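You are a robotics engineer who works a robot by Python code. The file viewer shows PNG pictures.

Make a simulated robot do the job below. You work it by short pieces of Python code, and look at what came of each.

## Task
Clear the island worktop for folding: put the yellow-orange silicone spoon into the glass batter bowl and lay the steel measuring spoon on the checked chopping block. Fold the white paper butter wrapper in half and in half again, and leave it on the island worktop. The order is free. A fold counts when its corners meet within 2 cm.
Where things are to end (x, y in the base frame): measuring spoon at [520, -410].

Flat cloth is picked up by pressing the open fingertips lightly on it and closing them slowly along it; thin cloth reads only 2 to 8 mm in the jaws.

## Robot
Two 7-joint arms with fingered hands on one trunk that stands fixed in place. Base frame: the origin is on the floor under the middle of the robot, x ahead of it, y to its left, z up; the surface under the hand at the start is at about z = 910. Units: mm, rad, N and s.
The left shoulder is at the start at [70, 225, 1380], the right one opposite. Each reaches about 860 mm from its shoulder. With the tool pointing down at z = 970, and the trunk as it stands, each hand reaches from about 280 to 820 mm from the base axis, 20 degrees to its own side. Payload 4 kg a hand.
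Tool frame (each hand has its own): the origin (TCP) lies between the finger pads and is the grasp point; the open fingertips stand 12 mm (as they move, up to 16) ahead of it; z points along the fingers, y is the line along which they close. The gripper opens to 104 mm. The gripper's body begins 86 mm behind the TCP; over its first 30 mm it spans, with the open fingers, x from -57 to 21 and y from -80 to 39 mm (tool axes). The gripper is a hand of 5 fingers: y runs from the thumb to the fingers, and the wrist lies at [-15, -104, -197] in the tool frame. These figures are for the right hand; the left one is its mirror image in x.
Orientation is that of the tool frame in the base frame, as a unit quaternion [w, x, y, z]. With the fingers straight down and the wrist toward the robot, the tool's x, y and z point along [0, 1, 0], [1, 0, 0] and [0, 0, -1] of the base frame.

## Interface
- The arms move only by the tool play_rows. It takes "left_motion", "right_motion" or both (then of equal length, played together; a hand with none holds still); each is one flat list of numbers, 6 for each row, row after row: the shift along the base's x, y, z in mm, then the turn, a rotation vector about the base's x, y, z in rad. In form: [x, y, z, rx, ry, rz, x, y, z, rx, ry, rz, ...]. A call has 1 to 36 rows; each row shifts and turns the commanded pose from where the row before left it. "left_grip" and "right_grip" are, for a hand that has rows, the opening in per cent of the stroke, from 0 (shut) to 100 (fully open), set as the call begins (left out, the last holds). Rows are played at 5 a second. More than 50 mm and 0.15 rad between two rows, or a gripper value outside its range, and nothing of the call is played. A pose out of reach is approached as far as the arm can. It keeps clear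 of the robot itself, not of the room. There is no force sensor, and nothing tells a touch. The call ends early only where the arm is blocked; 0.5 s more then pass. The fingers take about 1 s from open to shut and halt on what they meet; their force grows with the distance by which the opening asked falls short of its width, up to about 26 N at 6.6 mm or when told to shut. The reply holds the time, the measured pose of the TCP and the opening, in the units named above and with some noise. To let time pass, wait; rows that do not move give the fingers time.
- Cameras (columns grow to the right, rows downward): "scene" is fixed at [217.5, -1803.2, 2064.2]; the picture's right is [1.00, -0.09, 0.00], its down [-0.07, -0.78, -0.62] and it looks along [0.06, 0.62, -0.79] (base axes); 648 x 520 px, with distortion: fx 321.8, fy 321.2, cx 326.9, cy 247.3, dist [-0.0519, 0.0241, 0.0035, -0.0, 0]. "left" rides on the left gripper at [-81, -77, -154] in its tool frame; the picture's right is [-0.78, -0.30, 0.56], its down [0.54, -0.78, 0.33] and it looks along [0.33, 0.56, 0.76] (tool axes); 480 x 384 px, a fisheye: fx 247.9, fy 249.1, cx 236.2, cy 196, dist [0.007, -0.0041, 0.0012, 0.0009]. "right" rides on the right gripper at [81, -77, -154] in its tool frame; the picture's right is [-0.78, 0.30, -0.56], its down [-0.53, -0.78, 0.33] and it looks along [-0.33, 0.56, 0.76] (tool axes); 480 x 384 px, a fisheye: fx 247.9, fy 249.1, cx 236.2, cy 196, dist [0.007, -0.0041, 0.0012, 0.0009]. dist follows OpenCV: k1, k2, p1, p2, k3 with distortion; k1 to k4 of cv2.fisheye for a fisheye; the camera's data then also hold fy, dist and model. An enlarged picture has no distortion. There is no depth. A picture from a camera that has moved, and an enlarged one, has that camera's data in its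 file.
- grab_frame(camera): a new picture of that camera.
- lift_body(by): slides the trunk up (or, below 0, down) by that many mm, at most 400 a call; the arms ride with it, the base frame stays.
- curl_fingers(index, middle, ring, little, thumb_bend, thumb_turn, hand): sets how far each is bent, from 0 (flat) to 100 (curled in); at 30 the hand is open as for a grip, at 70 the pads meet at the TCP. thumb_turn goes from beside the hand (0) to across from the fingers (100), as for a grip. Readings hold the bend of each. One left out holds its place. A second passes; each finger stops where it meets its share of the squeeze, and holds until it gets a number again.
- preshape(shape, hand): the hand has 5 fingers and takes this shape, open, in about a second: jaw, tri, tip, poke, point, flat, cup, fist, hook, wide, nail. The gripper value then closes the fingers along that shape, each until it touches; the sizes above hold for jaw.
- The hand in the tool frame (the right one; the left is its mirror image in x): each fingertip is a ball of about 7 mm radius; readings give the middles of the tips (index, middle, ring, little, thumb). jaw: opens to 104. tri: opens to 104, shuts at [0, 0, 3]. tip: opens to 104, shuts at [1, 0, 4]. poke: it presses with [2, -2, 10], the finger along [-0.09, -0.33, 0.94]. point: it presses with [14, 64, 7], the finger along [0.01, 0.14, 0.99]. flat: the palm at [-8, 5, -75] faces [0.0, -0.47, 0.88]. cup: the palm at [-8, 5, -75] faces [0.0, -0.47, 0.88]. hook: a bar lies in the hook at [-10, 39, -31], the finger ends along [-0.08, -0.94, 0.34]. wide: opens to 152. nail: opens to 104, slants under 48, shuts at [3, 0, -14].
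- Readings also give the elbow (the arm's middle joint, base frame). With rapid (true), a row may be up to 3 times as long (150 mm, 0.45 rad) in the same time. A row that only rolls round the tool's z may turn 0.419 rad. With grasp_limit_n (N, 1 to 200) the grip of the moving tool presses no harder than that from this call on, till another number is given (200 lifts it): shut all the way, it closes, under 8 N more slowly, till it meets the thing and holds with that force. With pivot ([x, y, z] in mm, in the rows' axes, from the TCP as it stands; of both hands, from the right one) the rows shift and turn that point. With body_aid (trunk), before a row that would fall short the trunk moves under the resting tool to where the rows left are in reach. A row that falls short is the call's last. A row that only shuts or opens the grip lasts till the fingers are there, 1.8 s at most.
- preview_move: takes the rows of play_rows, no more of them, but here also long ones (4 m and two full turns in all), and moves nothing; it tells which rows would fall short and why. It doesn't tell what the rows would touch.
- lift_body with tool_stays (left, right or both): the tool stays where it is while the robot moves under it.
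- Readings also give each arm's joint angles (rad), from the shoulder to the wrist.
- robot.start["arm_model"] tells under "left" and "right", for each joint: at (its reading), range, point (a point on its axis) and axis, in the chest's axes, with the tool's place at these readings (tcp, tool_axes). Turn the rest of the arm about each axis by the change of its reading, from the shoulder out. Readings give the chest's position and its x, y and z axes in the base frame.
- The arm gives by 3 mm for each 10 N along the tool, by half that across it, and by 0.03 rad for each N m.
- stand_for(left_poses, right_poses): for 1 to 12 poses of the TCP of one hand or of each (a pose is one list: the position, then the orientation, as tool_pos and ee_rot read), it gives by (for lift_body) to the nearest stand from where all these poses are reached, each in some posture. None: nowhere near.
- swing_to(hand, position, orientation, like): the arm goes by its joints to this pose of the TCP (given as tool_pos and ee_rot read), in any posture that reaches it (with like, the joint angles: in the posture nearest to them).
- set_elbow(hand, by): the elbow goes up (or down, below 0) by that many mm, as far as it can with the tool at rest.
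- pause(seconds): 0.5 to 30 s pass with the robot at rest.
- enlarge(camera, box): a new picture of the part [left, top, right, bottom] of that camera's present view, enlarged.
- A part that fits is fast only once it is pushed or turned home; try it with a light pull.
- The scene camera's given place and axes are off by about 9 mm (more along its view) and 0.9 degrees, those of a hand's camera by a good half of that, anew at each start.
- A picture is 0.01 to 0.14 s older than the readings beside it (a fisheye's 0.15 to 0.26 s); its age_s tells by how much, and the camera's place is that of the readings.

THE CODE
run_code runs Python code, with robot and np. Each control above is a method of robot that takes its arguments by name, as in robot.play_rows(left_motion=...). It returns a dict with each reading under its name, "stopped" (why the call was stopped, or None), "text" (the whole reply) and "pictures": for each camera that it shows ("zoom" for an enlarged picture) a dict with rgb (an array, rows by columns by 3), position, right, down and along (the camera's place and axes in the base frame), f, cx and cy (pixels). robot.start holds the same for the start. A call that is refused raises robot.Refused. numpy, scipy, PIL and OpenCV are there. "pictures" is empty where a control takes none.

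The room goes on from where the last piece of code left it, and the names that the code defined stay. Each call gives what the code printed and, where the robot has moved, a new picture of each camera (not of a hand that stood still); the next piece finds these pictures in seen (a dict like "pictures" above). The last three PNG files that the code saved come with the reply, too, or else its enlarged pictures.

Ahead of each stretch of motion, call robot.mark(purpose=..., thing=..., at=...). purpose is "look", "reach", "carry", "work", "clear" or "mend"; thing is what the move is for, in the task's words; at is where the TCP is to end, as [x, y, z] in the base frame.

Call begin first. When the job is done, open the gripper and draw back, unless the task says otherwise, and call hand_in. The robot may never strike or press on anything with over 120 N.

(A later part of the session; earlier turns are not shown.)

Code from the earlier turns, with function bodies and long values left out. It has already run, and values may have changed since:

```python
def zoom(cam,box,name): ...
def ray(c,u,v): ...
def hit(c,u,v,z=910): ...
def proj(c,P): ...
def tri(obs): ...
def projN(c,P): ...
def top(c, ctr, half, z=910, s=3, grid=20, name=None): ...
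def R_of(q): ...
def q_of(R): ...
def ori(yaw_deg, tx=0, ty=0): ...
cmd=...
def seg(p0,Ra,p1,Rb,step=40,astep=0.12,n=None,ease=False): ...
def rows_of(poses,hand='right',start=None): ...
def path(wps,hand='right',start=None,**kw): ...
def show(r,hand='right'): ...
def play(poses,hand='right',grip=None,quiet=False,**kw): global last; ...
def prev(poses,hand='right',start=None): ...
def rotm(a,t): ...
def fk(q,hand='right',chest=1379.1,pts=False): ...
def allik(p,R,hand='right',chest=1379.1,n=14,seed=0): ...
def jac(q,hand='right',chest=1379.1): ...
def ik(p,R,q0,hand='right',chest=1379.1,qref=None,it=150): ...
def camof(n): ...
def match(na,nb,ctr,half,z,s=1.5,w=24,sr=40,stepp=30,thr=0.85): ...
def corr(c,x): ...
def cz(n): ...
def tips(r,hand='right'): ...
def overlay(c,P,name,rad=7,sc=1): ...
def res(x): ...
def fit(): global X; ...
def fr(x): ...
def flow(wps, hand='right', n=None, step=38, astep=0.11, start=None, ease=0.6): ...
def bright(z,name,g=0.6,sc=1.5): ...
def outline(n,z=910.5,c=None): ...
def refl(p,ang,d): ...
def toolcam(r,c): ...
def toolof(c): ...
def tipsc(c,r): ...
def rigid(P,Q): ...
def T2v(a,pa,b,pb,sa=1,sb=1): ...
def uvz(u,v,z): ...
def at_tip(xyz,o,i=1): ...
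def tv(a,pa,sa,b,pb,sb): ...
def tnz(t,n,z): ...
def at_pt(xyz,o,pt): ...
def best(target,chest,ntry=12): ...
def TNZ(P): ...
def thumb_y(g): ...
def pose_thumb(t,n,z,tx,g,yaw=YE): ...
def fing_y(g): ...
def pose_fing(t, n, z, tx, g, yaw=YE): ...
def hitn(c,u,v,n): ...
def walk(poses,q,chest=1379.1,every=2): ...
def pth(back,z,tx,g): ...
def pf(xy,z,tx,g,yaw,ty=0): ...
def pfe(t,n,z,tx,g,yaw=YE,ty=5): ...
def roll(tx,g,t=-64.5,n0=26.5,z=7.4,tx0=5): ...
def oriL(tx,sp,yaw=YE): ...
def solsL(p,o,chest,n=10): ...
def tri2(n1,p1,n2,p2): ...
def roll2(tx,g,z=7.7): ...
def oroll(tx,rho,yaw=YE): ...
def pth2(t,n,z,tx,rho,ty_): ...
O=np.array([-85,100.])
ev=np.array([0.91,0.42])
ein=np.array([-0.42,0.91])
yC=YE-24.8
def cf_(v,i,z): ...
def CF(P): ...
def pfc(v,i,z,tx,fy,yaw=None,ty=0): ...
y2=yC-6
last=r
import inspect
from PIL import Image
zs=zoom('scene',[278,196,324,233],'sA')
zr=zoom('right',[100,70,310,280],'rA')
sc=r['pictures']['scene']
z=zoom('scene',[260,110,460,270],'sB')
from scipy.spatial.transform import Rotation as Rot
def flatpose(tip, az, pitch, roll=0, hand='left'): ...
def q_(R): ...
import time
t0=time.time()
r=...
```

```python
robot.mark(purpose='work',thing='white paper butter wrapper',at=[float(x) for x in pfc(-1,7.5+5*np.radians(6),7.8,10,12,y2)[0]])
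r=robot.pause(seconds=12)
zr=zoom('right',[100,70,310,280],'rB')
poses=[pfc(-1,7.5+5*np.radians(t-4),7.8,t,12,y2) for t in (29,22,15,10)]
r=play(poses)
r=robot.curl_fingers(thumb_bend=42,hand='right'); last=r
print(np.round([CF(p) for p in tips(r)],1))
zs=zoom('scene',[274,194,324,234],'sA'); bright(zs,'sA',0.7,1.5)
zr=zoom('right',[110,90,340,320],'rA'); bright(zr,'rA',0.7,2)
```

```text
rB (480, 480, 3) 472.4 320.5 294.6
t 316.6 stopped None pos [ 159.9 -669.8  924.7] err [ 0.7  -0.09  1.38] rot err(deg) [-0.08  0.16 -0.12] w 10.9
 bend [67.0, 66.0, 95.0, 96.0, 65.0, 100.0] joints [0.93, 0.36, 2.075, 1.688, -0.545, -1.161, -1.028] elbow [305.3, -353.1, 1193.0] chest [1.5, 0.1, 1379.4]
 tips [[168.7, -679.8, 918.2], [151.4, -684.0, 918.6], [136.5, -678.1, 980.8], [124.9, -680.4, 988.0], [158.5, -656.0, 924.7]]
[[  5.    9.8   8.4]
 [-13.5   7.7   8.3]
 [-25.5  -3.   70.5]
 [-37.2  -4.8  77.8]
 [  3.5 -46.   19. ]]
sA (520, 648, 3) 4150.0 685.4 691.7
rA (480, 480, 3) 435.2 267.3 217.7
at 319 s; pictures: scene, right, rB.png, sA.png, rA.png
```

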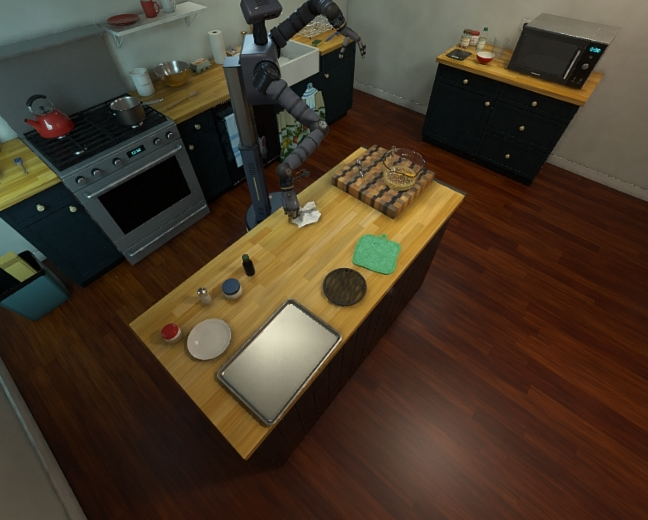

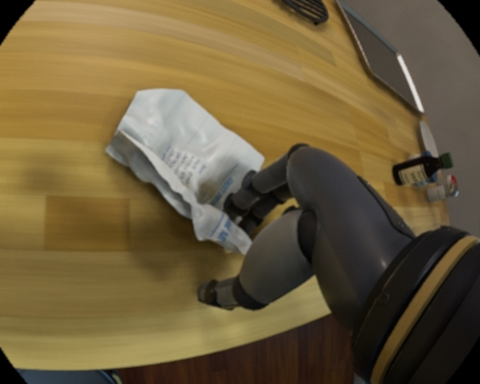

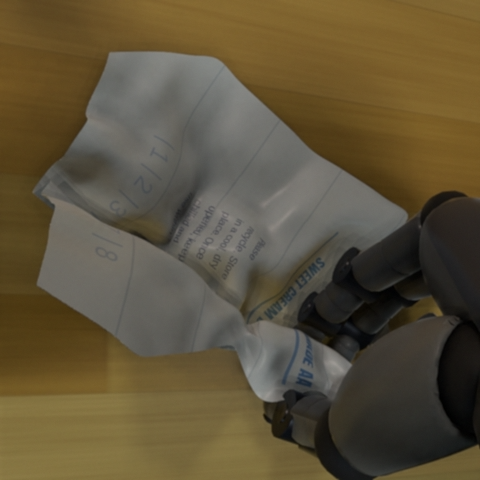

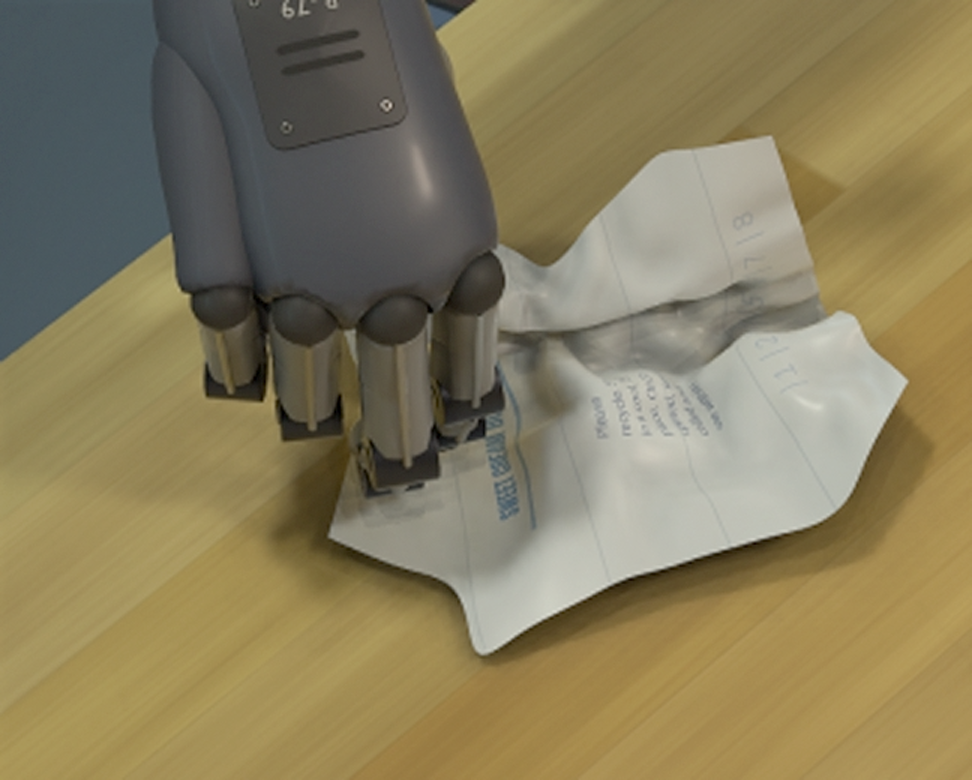

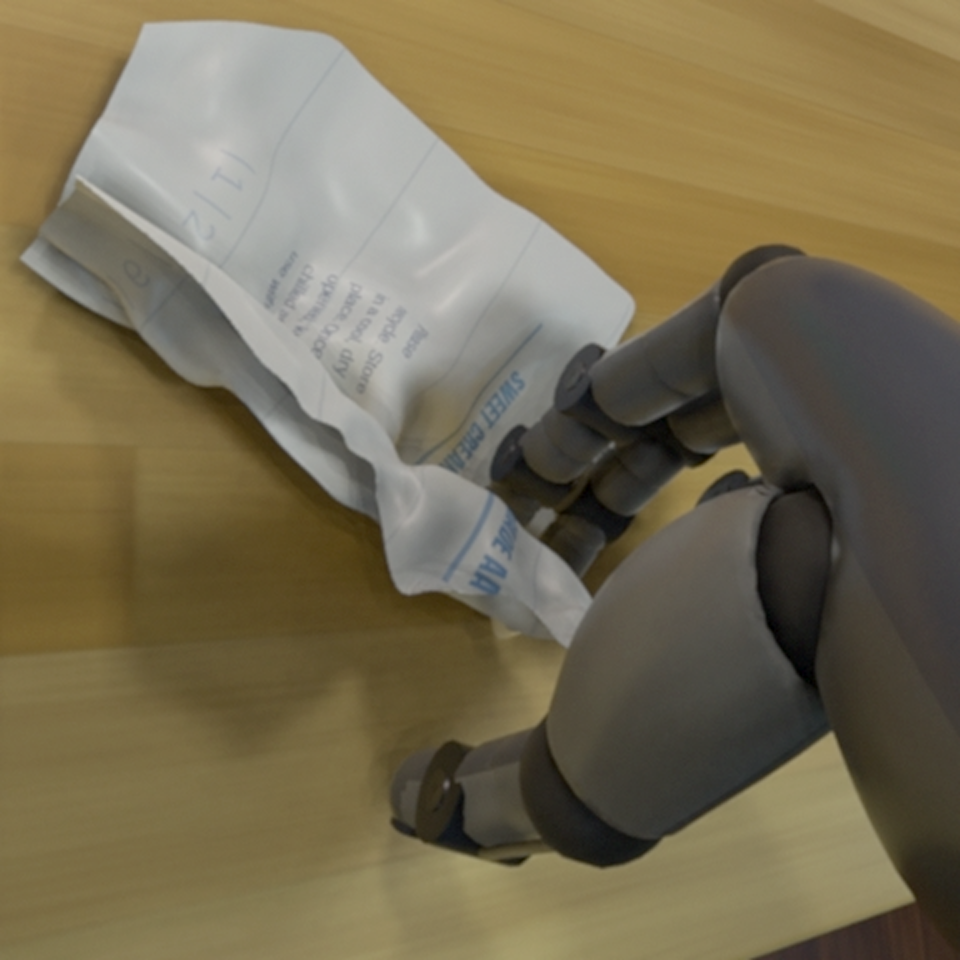

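```python
def T2(name,ps,pr,s='sA',r='rA'):
    out=tv(s,ps,1.5,r,pr,2)
    P=out[0] if isinstance(out,tuple) else out
    print(name,np.round(CF(P),0), np.round(out[1],1) if isinstance(out,tuple) else '')
    return P
for n,a,b in [('F',(772,137),(80,178)),('I',(908,381),(144,23)),('J',(835,515),(330,35)),('K',(615,580),(490,187)),('L',(483,655),(635,305)),('C',(500,245),(400,590)),('D',(550,265),(378,480)),('E',(660,152),(250,320)),('wingcrest',(848,314),(100,122))]:
    T2(n,a,b)
print('apex',np.round(CF(hit(cz('rA'),22/2,259/2,912))))
```

```text
F [99.  7. 68.] 0.8
I [112.  61.  25.] 1.1
J [81. 89. 17.] 3.0
K [29. 82. 11.] 7.5
L [-15.  83.   4.] 0.1
C [ 31. -18.  37.] 1.6
D [41. -3. 38.] 0.5
E [72.  1. 68.] 1.6
wingcrest [107.  36.  29.] 1.9
apex [112.  17.   2.]
at 319 s; pictures: none, as the robot has not moved
```

```python
def pth(v,i,z,tx,tt,yaw,ty=0):
    R=ori(yaw,tx,ty); return (cf_(v,i,z)-R@np.array(tt,float),R)
print(last['right_fingertips'])
tt=np.array(last['right_fingertips'][4])
p0,R0=cmd['right']
w=[(p0+np.array([0,0,22]),R0), pth(8,-44,60,2,tt,y2), pth(16,-8,72,-22,tt,y2)]
robot.mark(purpose='reach',thing='white paper butter wrapper',at=[float(x) for x in w[-1][0]])
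poses=flow(w,step=22,astep=0.1)
prev(poses)
for p,R in poses: print(np.round(CF(p+R@tt)),np.round(CF(p+R@np.array([0,12,5]))))
```

```text
[[6.9, 12.6, 3.9], [-11.6, 12.6, 4.0], [-24.9, -7.3, -55.6], [-36.7, -9.1, -62.6], [-0.7, -43.5, 3.0]]
Traceback (most recent call last):
  File "code189", line 6, in <module>
    w=[(p0+np.array([0,0,22]),R0), pth(8,-44,60,2,tt,y2), pth(16,-8,72,-22,tt,y2)]
                                   ~~~^^^^^^^^^^^^^^^^^^
  File "code189", line 2, in pth
    R=ori(yaw,tx,ty); return (cf_(v,i,z)-R@np.array(tt,float),R)
                                         ~^~~~~~~~~~~~~~~~~~~
ValueError: matmul: Input operand 0 does not have enough dimensions (has 0, gufunc core with signature (n?,k),(k,m?)->(n?,m?) requires 1)
at 319 s; pictures: none, as the robot has not moved
```

```python
print(type(ori(0)),type(cmd['right'][1]))
def pth(v,i,z,tx,tt,yaw,ty=0):
    R=ori(yaw,tx,ty); return (cf_(v,i,z)-R.apply(np.array(tt,float)),R)
p0,R0=cmd['right']
w=[(p0+np.array([0,0,22]),R0), pth(8,-44,60,2,tt,y2), pth(16,-8,72,-22,tt,y2)]
poses=flow(w,step=22,astep=0.1)
prev(poses)
for p,R in poses: print(np.round(CF(p+R.apply(tt))),np.round(CF(p+R.apply([0,12,5]))))
```

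```text
<class 'scipy.spatial.transform._rotation.Rotation'> <class 'scipy.spatial.transform._rotation.Rotation'>
every row is in reach
right fingertips at the last pose, as now bent (base frame): [[127.0, -691.0, 992.0], [120.0, -675.0, 991.0], [140.0, -648.0, 1045.0], [138.0, -637.0, 1052.0], [173.0, -658.0, 981.0]]
[  4. -46.  29.] [-1.  8. 17.]
[  4. -46.  40.] [-1.  8. 28.]
[  6. -46.  42.] [-2.  8. 30.]
[  8. -46.  44.] [-3.  7. 32.]
[ 10. -47.  46.] [-5.  5. 34.]
[ 12. -47.  48.] [-8.  3. 36.]
[ 13. -49.  49.] [-11.   0.  37.]
[ 13. -50.  50.] [-16.  -4.  38.]
[ 13. -51.  51.] [-20.  -8.  39.]
[ 12. -52.  52.] [-25. -13.  39.]
[ 11. -53.  52.] [-30. -17.  40.]
[ 10. -53.  53.] [-34. -22.  40.]
[  9. -53.  54.] [-38. -27.  41.]
[  8. -51.  55.] [-42. -30.  42.]
[  8. -49.  57.] [-44. -33.  43.]
[  8. -46.  59.] [-45. -35.  45.]
[  8. -44.  60.] [-46. -35.  48.]
[ 10. -40.  60.] [-45. -31.  54.]
[ 11. -33.  63.] [-44. -25.  60.]
[ 13. -25.  65.] [-42. -17.  67.]
[ 14. -18.  68.] [-41. -10.  73.]
[ 15. -12.  70.] [-39.  -4.  78.]
[16. -8. 72.] [-38.   0.  82.]
at 319 s; pictures: scene
```

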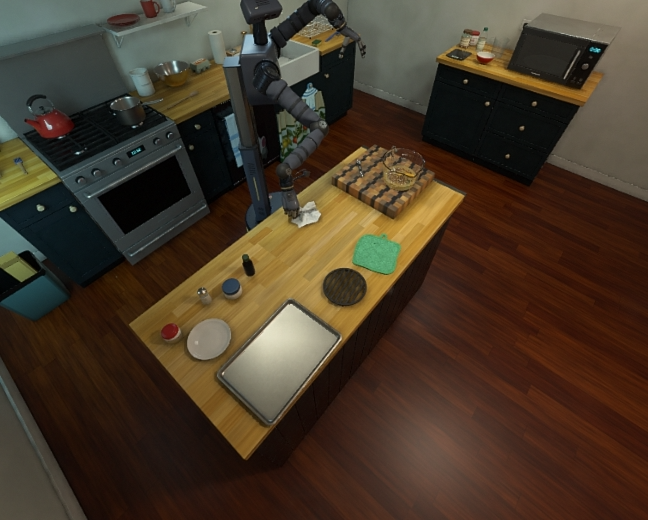

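```python
print(y2,yC)
print(np.round(R0.as_matrix(),2)); print(np.round(ori(y2,10).as_matrix(),2)); print(np.round(pfc(0,0,8,10,12,y2)[1].as_matrix(),2))
print(ev,ein,O)
```

```text
-76.03311387356366 -70.03311387356366
[[ 0.97  0.24 -0.04]
 [ 0.24 -0.96  0.17]
 [ 0.   -0.17 -0.98]]
[[ 0.47 -0.83  0.3 ]
 [-0.88 -0.44  0.16]
 [ 0.   -0.34 -0.94]]
[[ 0.47 -0.83  0.3 ]
 [-0.88 -0.44  0.16]
 [ 0.   -0.34 -0.94]]
[0.91 0.42] [-0.42  0.91] [-85. 100.]
at 319 s; pictures: none, as the robot has not moved
```

```python
import types
used={}
for k,v_ in list(globals().items()):
    if isinstance(v_,types.FunctionType):
        used[k]=[n_ for n_ in v_.__code__.co_names if n_ in globals() and not isinstance(globals()[n_],(types.FunctionType,types.ModuleType))]
print({k:v_ for k,v_ in used.items() if v_})
R0=Rot.from_matrix([[0,1,0],[1,0,0],[0,0,-1]])
print(np.round(ori(y2,10).as_matrix(),2))
```

```text
{'zoom': ['robot', 'Z'], 'R_of': ['Rot'], 'ori': ['Rot', 'R0'], 'seg': ['Rot'], 'rows_of': ['cmd'], 'path': ['cmd'], 'show': ['cmd'], 'play': ['robot', 'cmd', 'last', 'log'], 'prev': ['robot'], 'fk': ['AM'], 'ik': ['AM', 'Rot'], 'allik': ['AM'], 'fr': ['rimS', 'rimL', 'rimR', 'rim4', 'rim1', 'c_'], 'jac': ['AM'], 'camof': ['CAM'], 'match': ['Z'], 'corr': ['Rot'], 'res': ['MB', 'MT', 'KP', 'Z', 'IDX', 'ZT_PRIOR'], 'cz': ['Z', 'X', 'IDX'], 'fit': ['X', 'MB', 'MT', 'KP'], 'flow': ['cmd', 'PchipInterpolator', 'Slerp', 'Rot'], 'refl': ['ctr'], 'toolof': ['Rot', 'OFFR', 'OFFp'], 'T2v': ['G2', 'U', 'Vv'], 'uvz': ['G2', 'U', 'Vv'], 'at_tip': ['TF'], 'tnz': ['E0', 'TE', 'NE'], 'best': ['rg'], 'f': ['E0', 'TE', 'NE'], 'TNZ': ['E0', 'TE', 'NE'], 'hitn': ['E0', 'NE'], 'solsL': ['rgL'], 'roll2': ['YE'], 'oroll': ['Rot'], 'cf_': ['O', 'ev', 'ein'], 'CF': ['O', 'ev', 'ein'], 'pfc': ['yC'], 'flatpose':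 ['Rot'], 'q_': ['Rot']}
[[ 0.97  0.24 -0.04]
 [ 0.24 -0.96  0.17]
 [ 0.   -0.17 -0.98]]
at 319 s; pictures: none, as the robot has not moved
```

```python
pc,Rc=cmd['right']
wp=[(pc+np.array([0,0,22]),Rc), pth(7,-42,62,0,tt,y2), pth(16,-8,72,-22,tt,y2)]
poses=flow(wp,step=22,astep=0.1)
for p,R in poses: print(np.round(CF(p+R.apply(tt))),np.round(CF(p+R.apply([0,12,5]))))
ok=all(CF(p+R.apply([0,12,5]))[1]>6 for p,R in poses)
print(ok)
if ok:
    robot.mark(purpose='reach',thing='white paper butter wrapper',at=[float(x) for x in wp[-1][0]])
    r=play(poses)
    r=robot.curl_fingers(index=15,middle=15,ring=15,little=15,thumb_bend=32,hand='right'); last=r
    print(r['right_fingertips']); print(np.round([CF(p) for p in tips(r)],1))
    zs=zoom('scene',[274,194,324,234],'sA'); bright(zs,'sA',0.7,1.5)
    zr=zoom('right',[110,110,340,340],'rA'); bright(zr,'rA',0.7,2)
```

```text
[  4. -46.  28.] [-1.  8. 17.]
[  4. -46.  42.] [-1.  8. 31.]
[  5. -45.  54.] [ 0. 10. 47.]
[  7. -42.  62.] [ 2. 13. 61.]
[  9. -37.  68.] [ 4. 18. 71.]
[ 11. -30.  72.] [ 6. 25. 80.]
[ 13. -21.  74.] [ 8. 33. 87.]
[ 15. -14.  73.] [10. 39. 90.]
[16. -8. 72.] [11. 44. 91.]
True
t 321.3 stopped None pos [ 182.6 -696.8 1001.2] err [0.05 0.67 0.62] rot err(deg) [ 0.03  0.22 -0.21] w 41.9
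 bend [66.0, 66.0, 95.0, 96.0, 46.0, 100.0] joints [0.915, 0.155, 2.072, 1.951, 0.126, -1.03, -1.279] elbow [320.9, -294.1, 1173.7] chest [1.4, -0.3, 1379.5]
 tips [[191.6, -708.3, 1003.0], [174.5, -712.4, 1002.2], [152.0, -675.9, 1050.1], [139.6, -674.6, 1056.0], [172.5, -658.9, 982.2]]
[[7.2, 57.9, 2.6], [-12.2, 56.9, 6.6], [-27.3, 0.8, -31.1], [-37.5, -1.4, -39.9], [-4.6, -56.6, 2.1]]
[[ 14.5  85.6 110.7]
 [ -4.9  84.1 106.7]
 [-12.8  16.6 120.8]
 [-22.4  10.2 128.1]
 [ 13.9 -21.7  68.4]]
sA (520, 648, 3) 4150.0 685.4 691.7
rA (480, 480, 3) 419.5 267.5 170.8
at 322 s; pictures: scene, right, sA.png, rA.png
```

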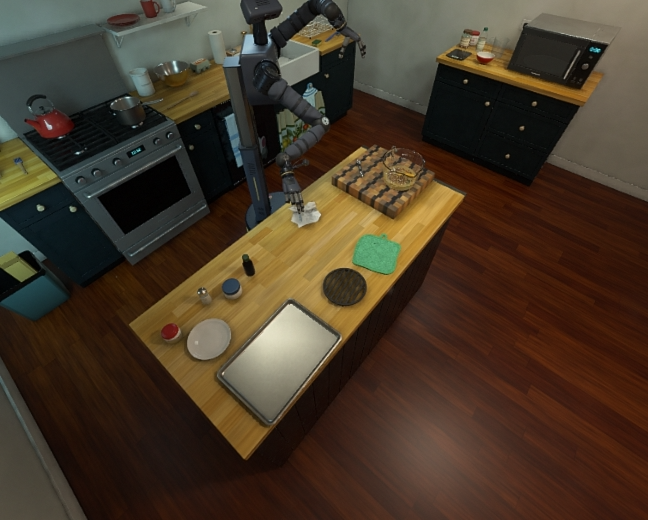

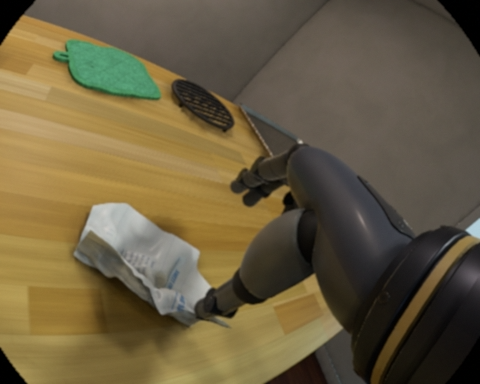

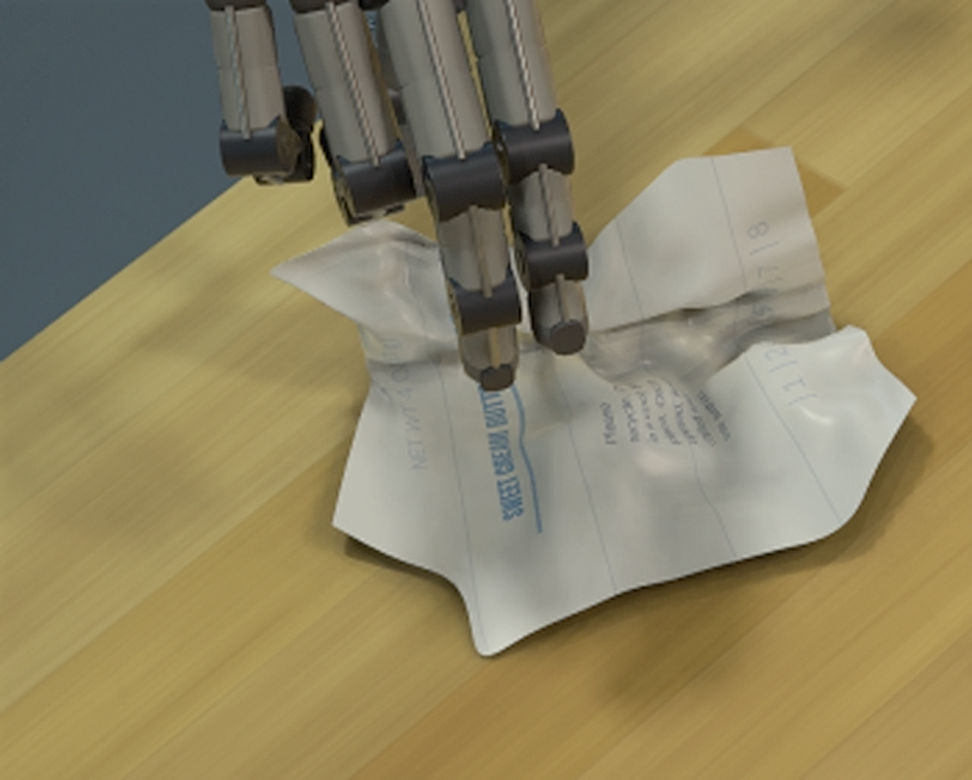

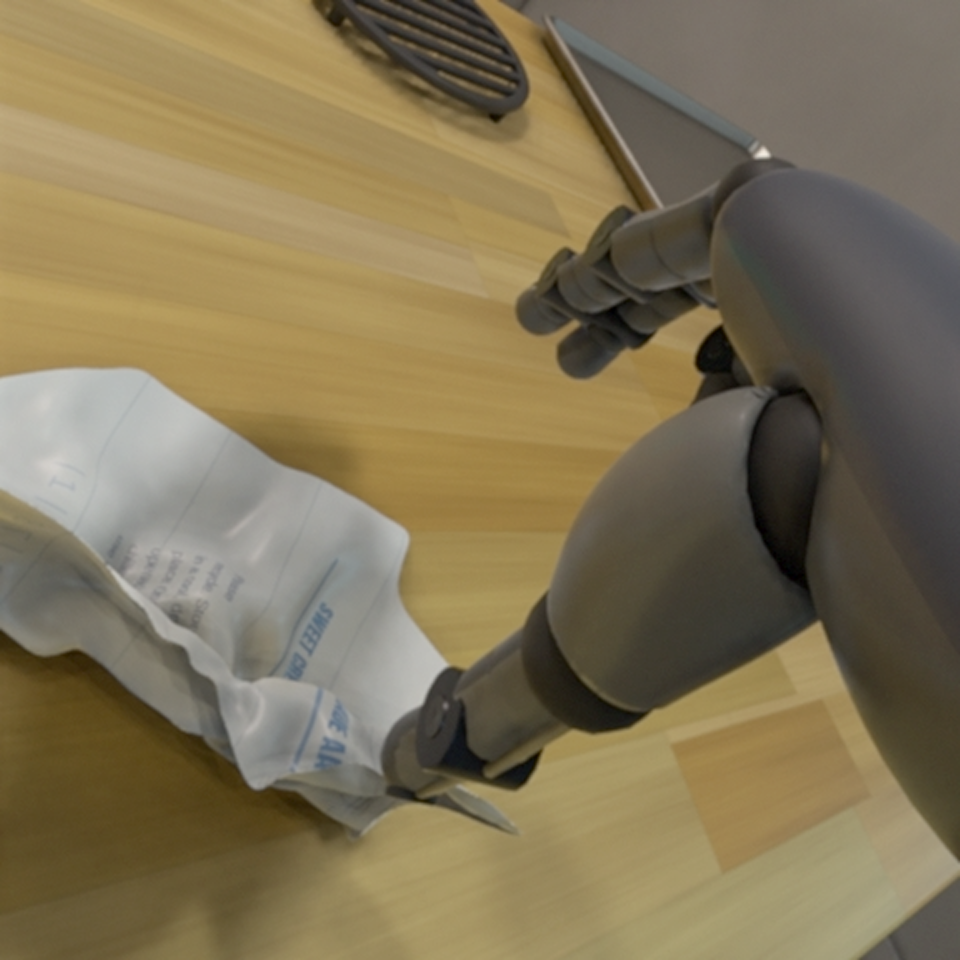

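```python
print(last['right_bend'])
pv=robot.preview_move(right_motion=[0,0,0,0,0,0]); print(pv['text'])
zs=zoom('scene',[274,194,324,234],'sA'); bright(zs,'sA',0.7,1.5)
zr=zoom('right',[60,180,250,350],'rA'); bright(zr,'rA',0.7,2)
```

```text
[32.0, 31.0, 81.0, 82.0, 34.0, 100.0]
every row is in reach
right fingertips at the last pose, as now bent (base frame): [[203.0, -748.0, 1020.0], [186.0, -753.0, 1015.0], [154.0, -693.0, 1029.0], [142.0, -690.0, 1037.0], [166.0, -647.0, 977.0]]
sA (520, 648, 3) 4150.0 685.4 691.7
rA (480, 480, 3) 439.3 451.7 60.3
at 322 s; pictures: scene, sA.png, rA.png
```

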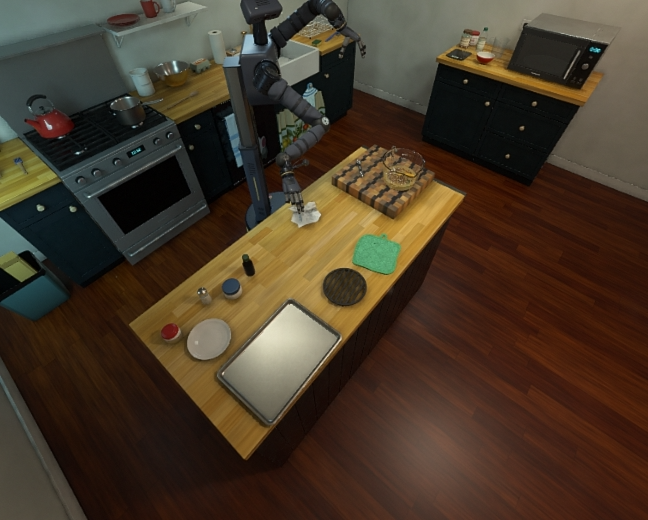

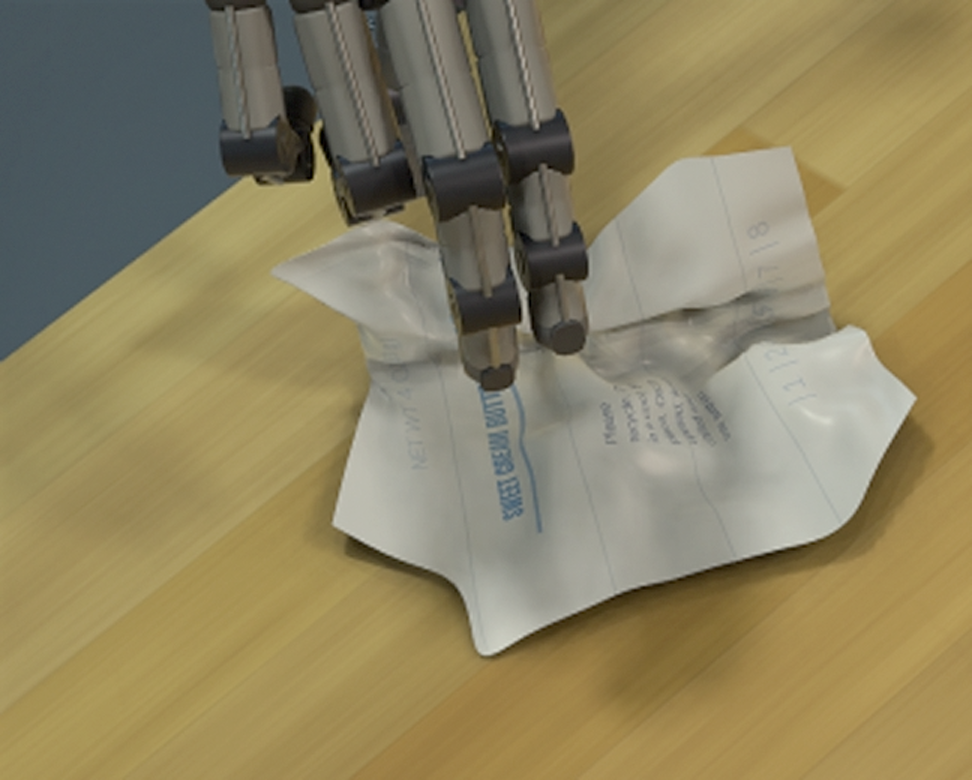

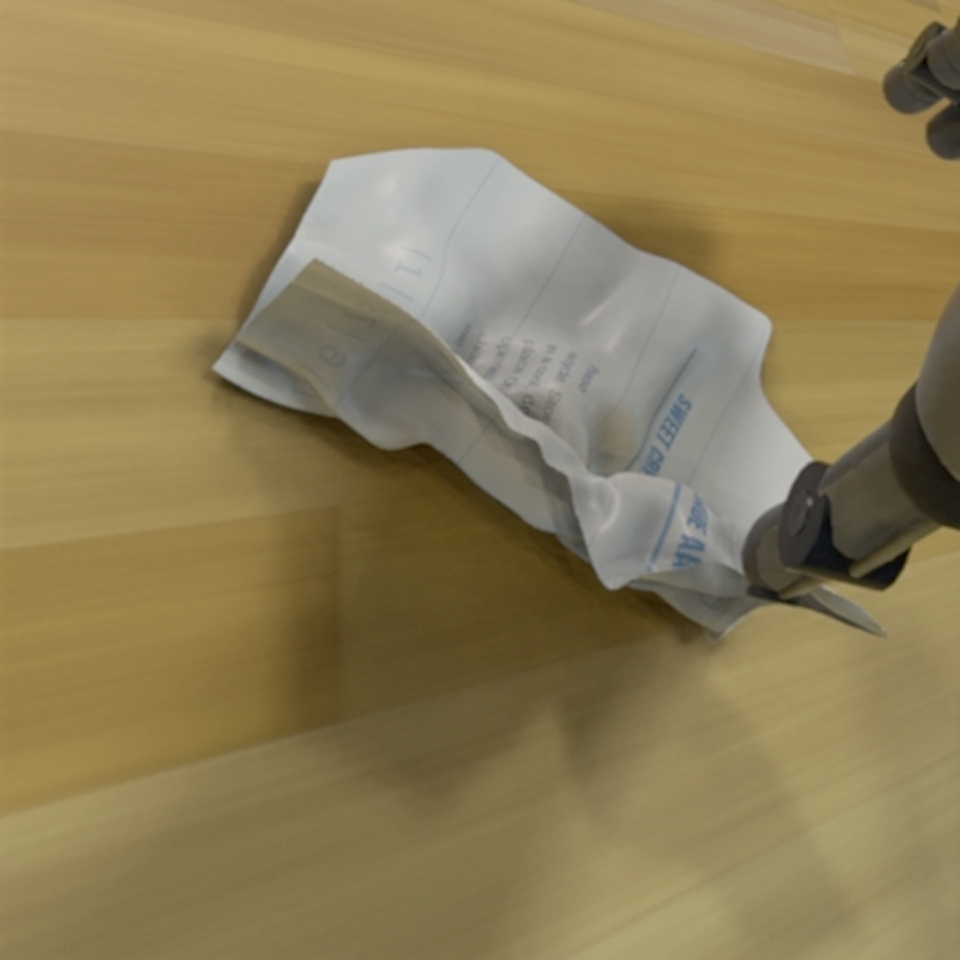

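```python
for n_,a,b in [('A',(272,272),(888,636)),('F',(791,147),(315,260)),('I',(916,398),(331,161)),('J',(842,527),(495,152)),('L',(485,656),(772,322)),('root-v',(372,385),(718,640)),('root-v2',(366,355),(718,640)),('B',(378,220),(760,595)),('E',(678,160),(425,328))]:
    T2(n_,a,b)
cr=cz('rA')
print('cam',np.round(CF(cr['position'])))
for nm,px in [('C',(612,588)),('AA',(683,550)),('crestline',(680,485)),('D',(572,480))]:
    print(nm,[np.round(CF(hit(cr,px[0]/2,px[1]/2,909.5+h))) for h in (25,32,40)])
for nm,px in [('apex',(214,368)),('r1',(390,447)),('r2',(540,530)),('r3',(718,640))]:
    print(nm,[np.round(CF(hit(cr,px[0]/2,px[1]/2,909.5+h))) for h in (2,8)])
```

```text
A [-27. -22.  48.] 0.5
F [104.   5.  60.] 0.1
I [114.  59.  16.] 0.5
J [82. 87. 11.] 1.4
L [-15.  81.   2.] 0.6
root-v [ -8. -15.   6.] 1.5
root-v2 [ -6. -18.  13.] 0.1
B [  5. -24.  51.] 1.8
E [80. -2. 60.] 3.9
cam [ 99. -93. 210.]
C [array([ 26., -18.,  25.]), array([ 29., -21.,  32.]), array([ 32., -24.,  40.])]
AA [array([12., -7., 25.]), array([ 15., -10.,  32.]), array([ 19., -14.,  40.])]
crestline [array([16.,  7., 25.]), array([19.,  3., 32.]), array([23., -1., 40.])]
D [array([41.,  0., 25.]), array([43., -3., 32.]), array([45., -7., 40.])]
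apex [array([111.,  11.,   2.]), array([111.,   8.,   8.])]
r1 [array([74.,  7.,  2.]), array([75.,  4.,  8.])]
r2 [array([37., -1.,  2.]), array([39., -4.,  8.])]
r3 [array([-12., -14.,   2.]), array([ -9., -16.,   8.])]
at 322 s; pictures: none, as the robot has not moved
```

```python
r=robot.curl_fingers(index=15,middle=15,ring=15,little=15,thumb_bend=34,hand='right'); last=r
print(r['right_bend'],r['right_shape'],r['right_fingertips']); print(np.round([CF(p) for p in tips(r)],1))
```

```text
[15.0, 15.0, 52.0, 62.0, 33.0, 99.0] fingers [[8.3, 79.0, -8.7], [-11.0, 83.7, -3.5], [-27.9, 35.3, -8.9], [-40.0, 26.0, -22.7], [-4.1, -53.9, 3.1]]
[[ 14.  101.1 129. ]
 [ -5.9 105.3 126. ]
 [-17.8  56.7 113. ]
 [-28.3  41.7 122.4]
 [ 14.1 -18.8  68.5]]
at 324 s; pictures: scene, right
```

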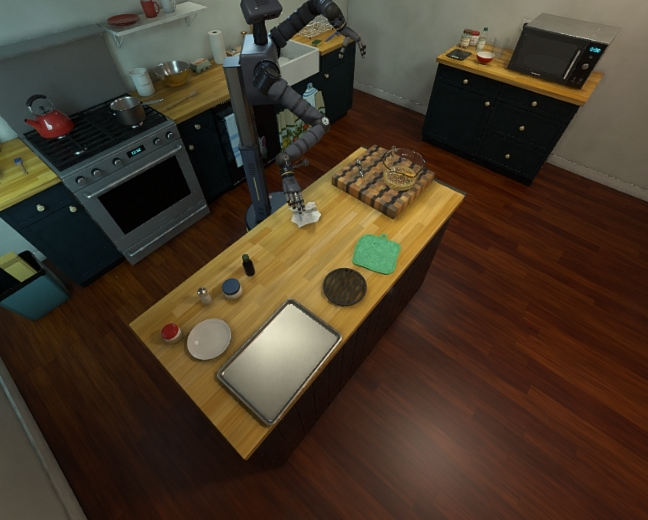

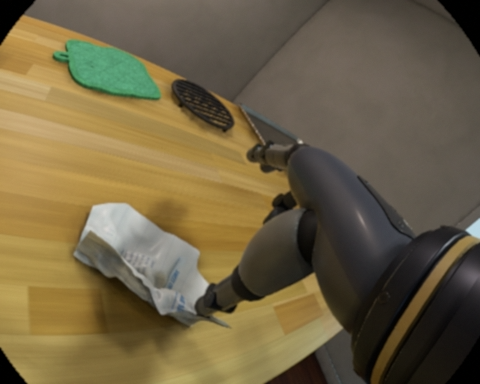

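```python
tt=np.array([-4.1,-53.9,3.1]); y3=yC-12
nout=np.array([0.24,-0.97]); root=np.array([23.,-5.])
def th(off,z,tx=-22,yaw=None):
    q=root+nout*off; return pth(q[0],q[1],z,tx,tt,y3 if yaw is None else yaw)
wp=[th(8,56),th(6,44),th(7,39)]
poses=flow(wp,step=7,astep=0.06)+[th(11,38),th(15,36),th(19,33),th(22,29),th(25,24),th(27,19),th(29,14),th(30,10.5),th(30,8.5)]
print(len(poses)); prev(poses)
robot.mark(purpose='work',thing='white paper butter wrapper',at=[float(x) for x in poses[-1][0]])
r=play(poses)
print(r['right_fingertips']); print(np.round([CF(p) for p in tips(r)],1))
zs=zoom('scene',[274,190,324,230],'sA'); bright(zs,'sA',0.7,1.5)
zr=zoom('right',[70,110,300,340],'rA'); bright(zr,'rA',0.7,2)
```

```text
16
every row is in reach
right fingertips at the last pose, as now bent (base frame): [[206.0, -745.0, 978.0], [188.0, -754.0, 975.0], [165.0, -709.0, 962.0], [151.0, -698.0, 972.0], [177.0, -629.0, 917.0]]
t 327.5 stopped None pos [ 188.3 -676.7  941.7] err [0.64 1.22 0.63] rot err(deg) [ 0.28  0.04 -0.03] w 119.3
 bend [15.0, 15.0, 15.0, 15.0, 33.0, 100.0] joints [0.881, 0.054, 2.15, 1.85, 0.253, -0.791, -1.3] elbow [319.3, -259.2, 1165.9] chest [-0.1, 0.0, 1379.6]
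 tips [[206.2, -745.1, 979.0], [188.0, -753.9, 975.9], [167.8, -751.4, 979.8], [148.9, -735.7, 990.6], [177.5, -628.8, 918.9]]
[[8.3, 79.0, -8.7], [-11.0, 83.7, -3.5], [-30.6, 80.2, -9.1], [-47.2, 67.3, -25.8], [-4.1, -53.9, 3.1]]
[[ 18.6  84.   69.5]
 [ -1.6  86.2  66.4]
 [-19.7  76.8  70.3]
 [-32.2  55.6  81.1]
 [ 31.4 -35.3   9.4]]
sA (520, 648, 3) 4141.2 684.6 742.3
rA (480, 480, 3) 393.3 362.1 168.0
at 327 s; pictures: scene, right, sA.png, rA.png
```

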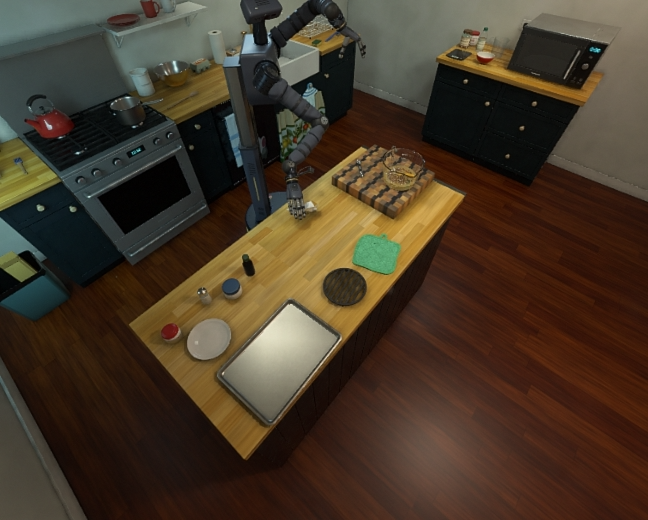

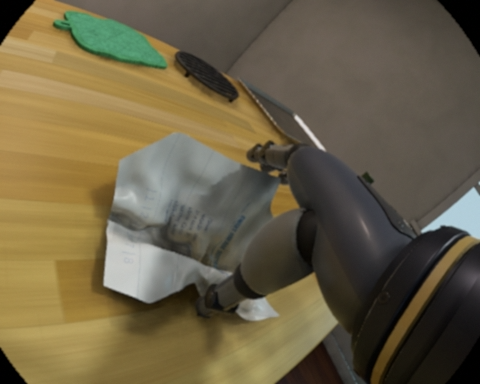

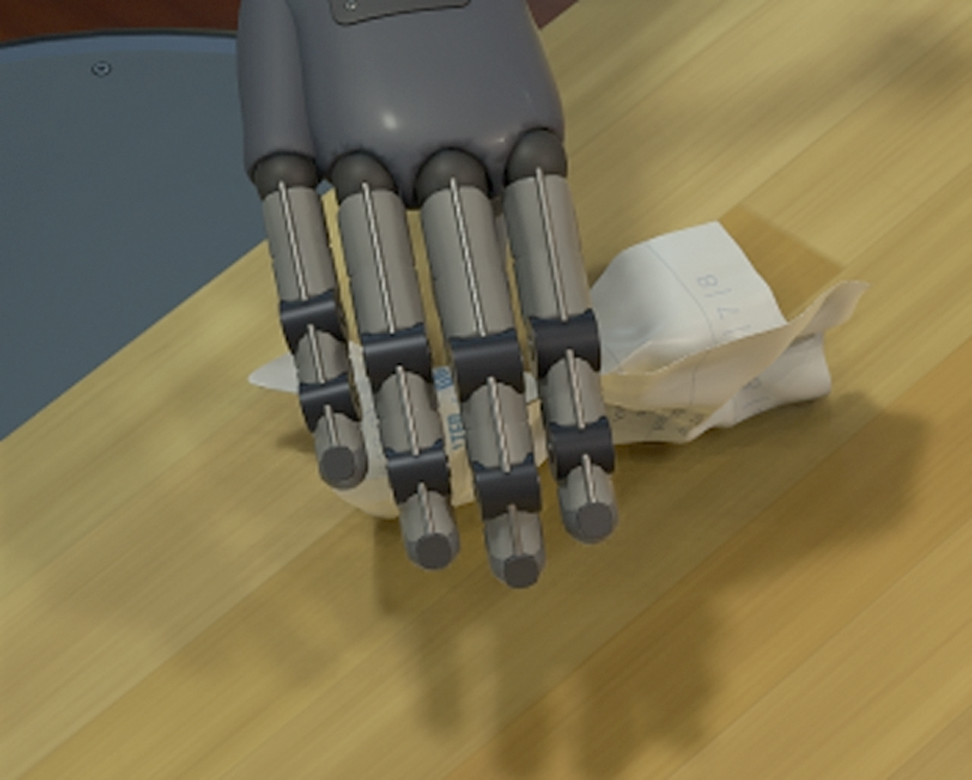

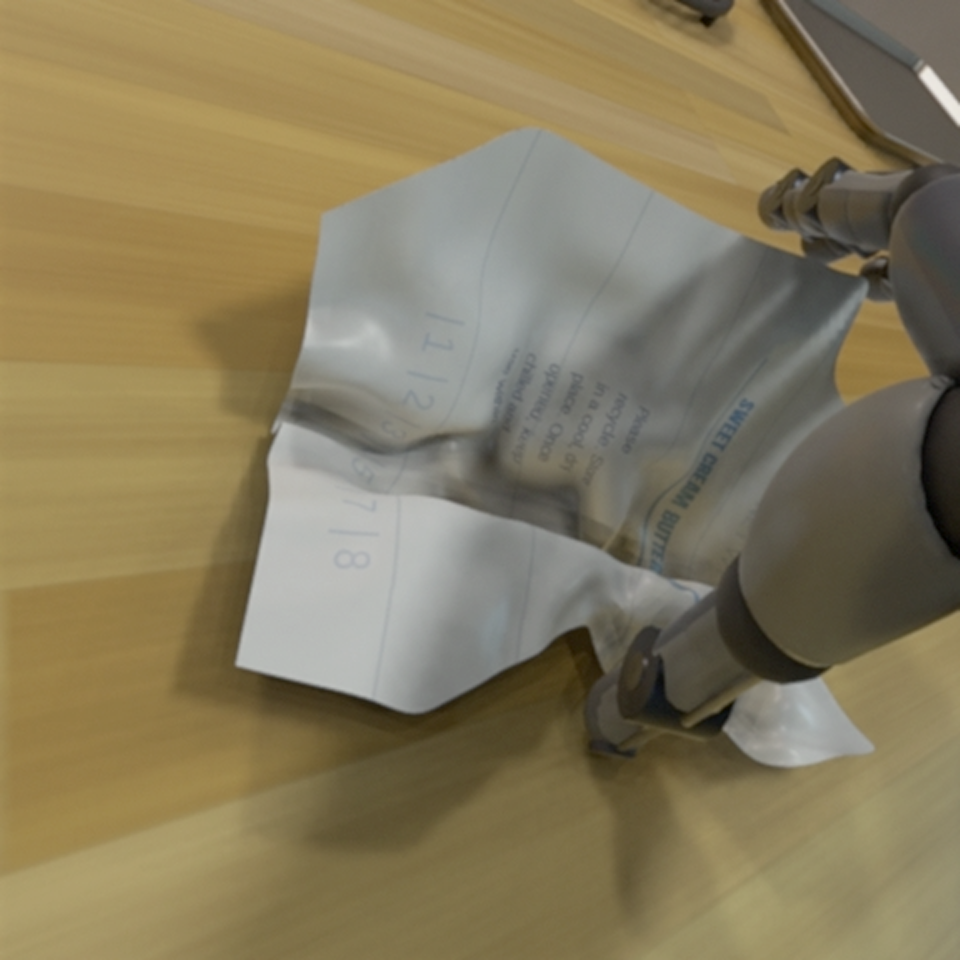

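```python
for n_,a,b in [('A',(249,379),(874,748)),('F',(716,222),(236,664)),('I',(866,283),(323,213)),('J',(690,375),(535,127)),('J',(740,355),(535,127)),('apex',(828,392),(275,430)),('E',(622,252),(415,712))]:
    T2(n_,a,b)
cr=cz('rA'); cs=cz('sA')
for nm,px in [('C',(606,672)),('D',(587,628)),('crest',(612,553)),('crest2',(690,585)),('L',(866,282)),('K',(715,226))]:
    print(nm,[np.round(CF(hit(cr,px[0]/2,px[1]/2,909.5+h))) for h in ((2,10,20) if nm not in 'LK' else (60,70,80))])
for nm,px in [('r1',(690,440)),('r2',(385,518)),('r3',(460,503)),('r4',(828,392))]:
    print(nm,[np.round(CF(hit(cs,px[0]/1.5,px[1]/1.5,909.5+h))) for h in (2,15,30)])
z=zoom('right',[170,250,250,330],'rB'); bright(z,'rB',0.6,2)
```

```text
A [-29. -39.  23.] 0.3
F [105. -45.  19.] 1.2
I [120.  21.  48.] 2.0
J [76. 51. 65.] 17.6
J [83. 50. 67.] 11.1
apex [111.   9.   2.] 0.1
E [ 77. -46.  18.] 0.3
C [array([ 31., -25.,   2.]), array([ 36., -29.,  10.]), array([ 43., -34.,  20.])]
D [array([ 37., -16.,   2.]), array([ 41., -20.,  10.]), array([ 47., -26.,  20.])]
crest [array([30.,  5.,  2.]), array([35., -1., 10.]), array([42., -8., 20.])]
crest2 [array([6., 3., 2.]), array([13., -3., 10.]), array([ 21., -10.,  20.])]
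L [array([-29.,  93.,  60.]), array([-12.,  71.,  70.]), array([ 5., 50., 80.])]
K [array([37., 72., 60.]), array([46., 53., 70.]), array([56., 34., 80.])]
r1 [array([72., 10.,  2.]), array([67., 22., 15.]), array([62., 36., 30.])]
r2 [array([-10.,   2.,   2.]), array([-14.,  14.,  15.]), array([-18.,  28.,  30.])]
r3 [array([9., 5., 2.]), array([ 5., 18., 15.]), array([ 1., 32., 30.])]
r4 [array([111.,   9.,   2.]), array([106.,  21.,  15.]), array([100.,  35.,  30.])]
rB (480, 480, 3) 1226.3 388.5 -270.2
at 327 s; pictures: rB.png
```

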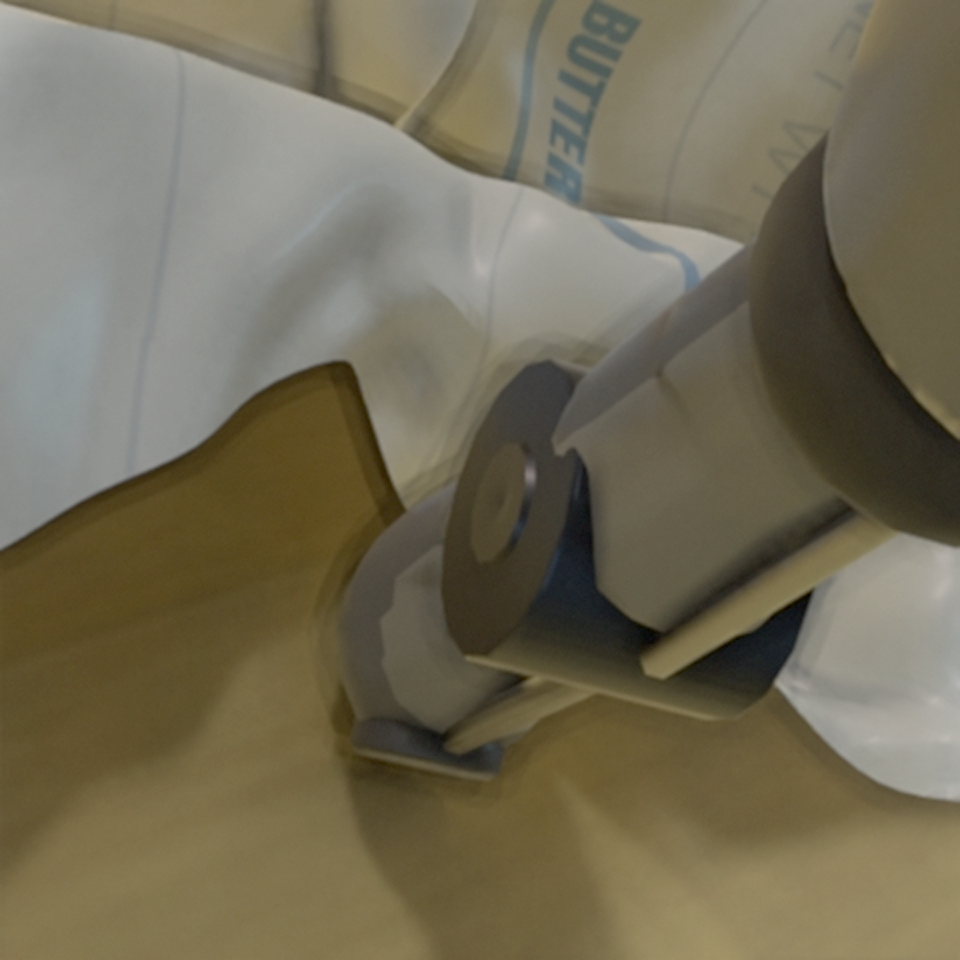

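```python
q0=root+nout*30
y4=y3+10
poses=[pth(q0[0],q0[1]+8*np.radians(tx+22),8.4,tx,tt,y3+10*k) for tx,k in ((-18,.33),(-14,.67),(-11,1))]
r=play(poses,quiet=True)
r=robot.curl_fingers(index=68,middle=68,ring=66,little=60,hand='right'); last=r
print(r['right_bend'],np.round([CF(p) for p in tips(r)],1))
poses=[pth(q0[0],q0[1]+8*np.radians(tx+22),8.4,tx,tt,y4) for tx in (-12,-14,-17,-21,-25,-29,-33,-36,-38)]
r=play(poses)
print(r['right_fingertips']); print(np.round([CF(p) for p in tips(r)],1))
zs=zoom('scene',[274,190,324,230],'sA'); bright(zs,'sA',0.7,1.5)
zr=zoom('right',[70,110,300,340],'rA'); bright(zr,'rA',0.7,2)
```

```text
[47.0, 49.0, 51.0, 53.0, 33.0, 100.0] [[ 39.8  55.   21.7]
 [ 20.3  51.6  20.2]
 [  3.3  47.7  21.3]
 [-12.6  45.6  37.7]
 [ 30.9 -34.5   7.1]]
t 332.1 stopped None pos [ 192.8 -662.8  953.4] err [ 0.32  2.56 -0.13] rot err(deg) [ 0.07 -0.03 -0.06] w 47.5
 bend [69.0, 68.0, 66.0, 60.0, 35.0, 100.0] joints [0.747, -0.035, 2.215, 1.836, 0.833, -0.929, -1.653] elbow [287.8, -229.1, 1128.8] chest [1.2, 0.3, 1380.9]
 tips [[201.0, -670.3, 955.3], [185.7, -675.6, 956.4], [169.1, -681.6, 961.2], [155.6, -685.4, 975.7], [175.8, -626.9, 919.1]]
[[5.5, 8.8, 4.4], [-10.7, 9.7, 3.8], [-28.3, 13.2, 0.4], [-42.3, 21.7, -11.4], [-5.2, -52.2, 2.8]]
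[[ 39.3  11.8  45.8]
 [ 23.1  11.6  46.9]
 [  5.4  11.6  51.7]
 [ -8.6  10.6  66.2]
 [ 30.4 -37.7   9.6]]
sA (520, 648, 3) 4141.2 684.6 742.3
rA (480, 480, 3) 393.3 362.1 168.0
at 332 s; pictures: scene, right, sA.png, rA.png
```

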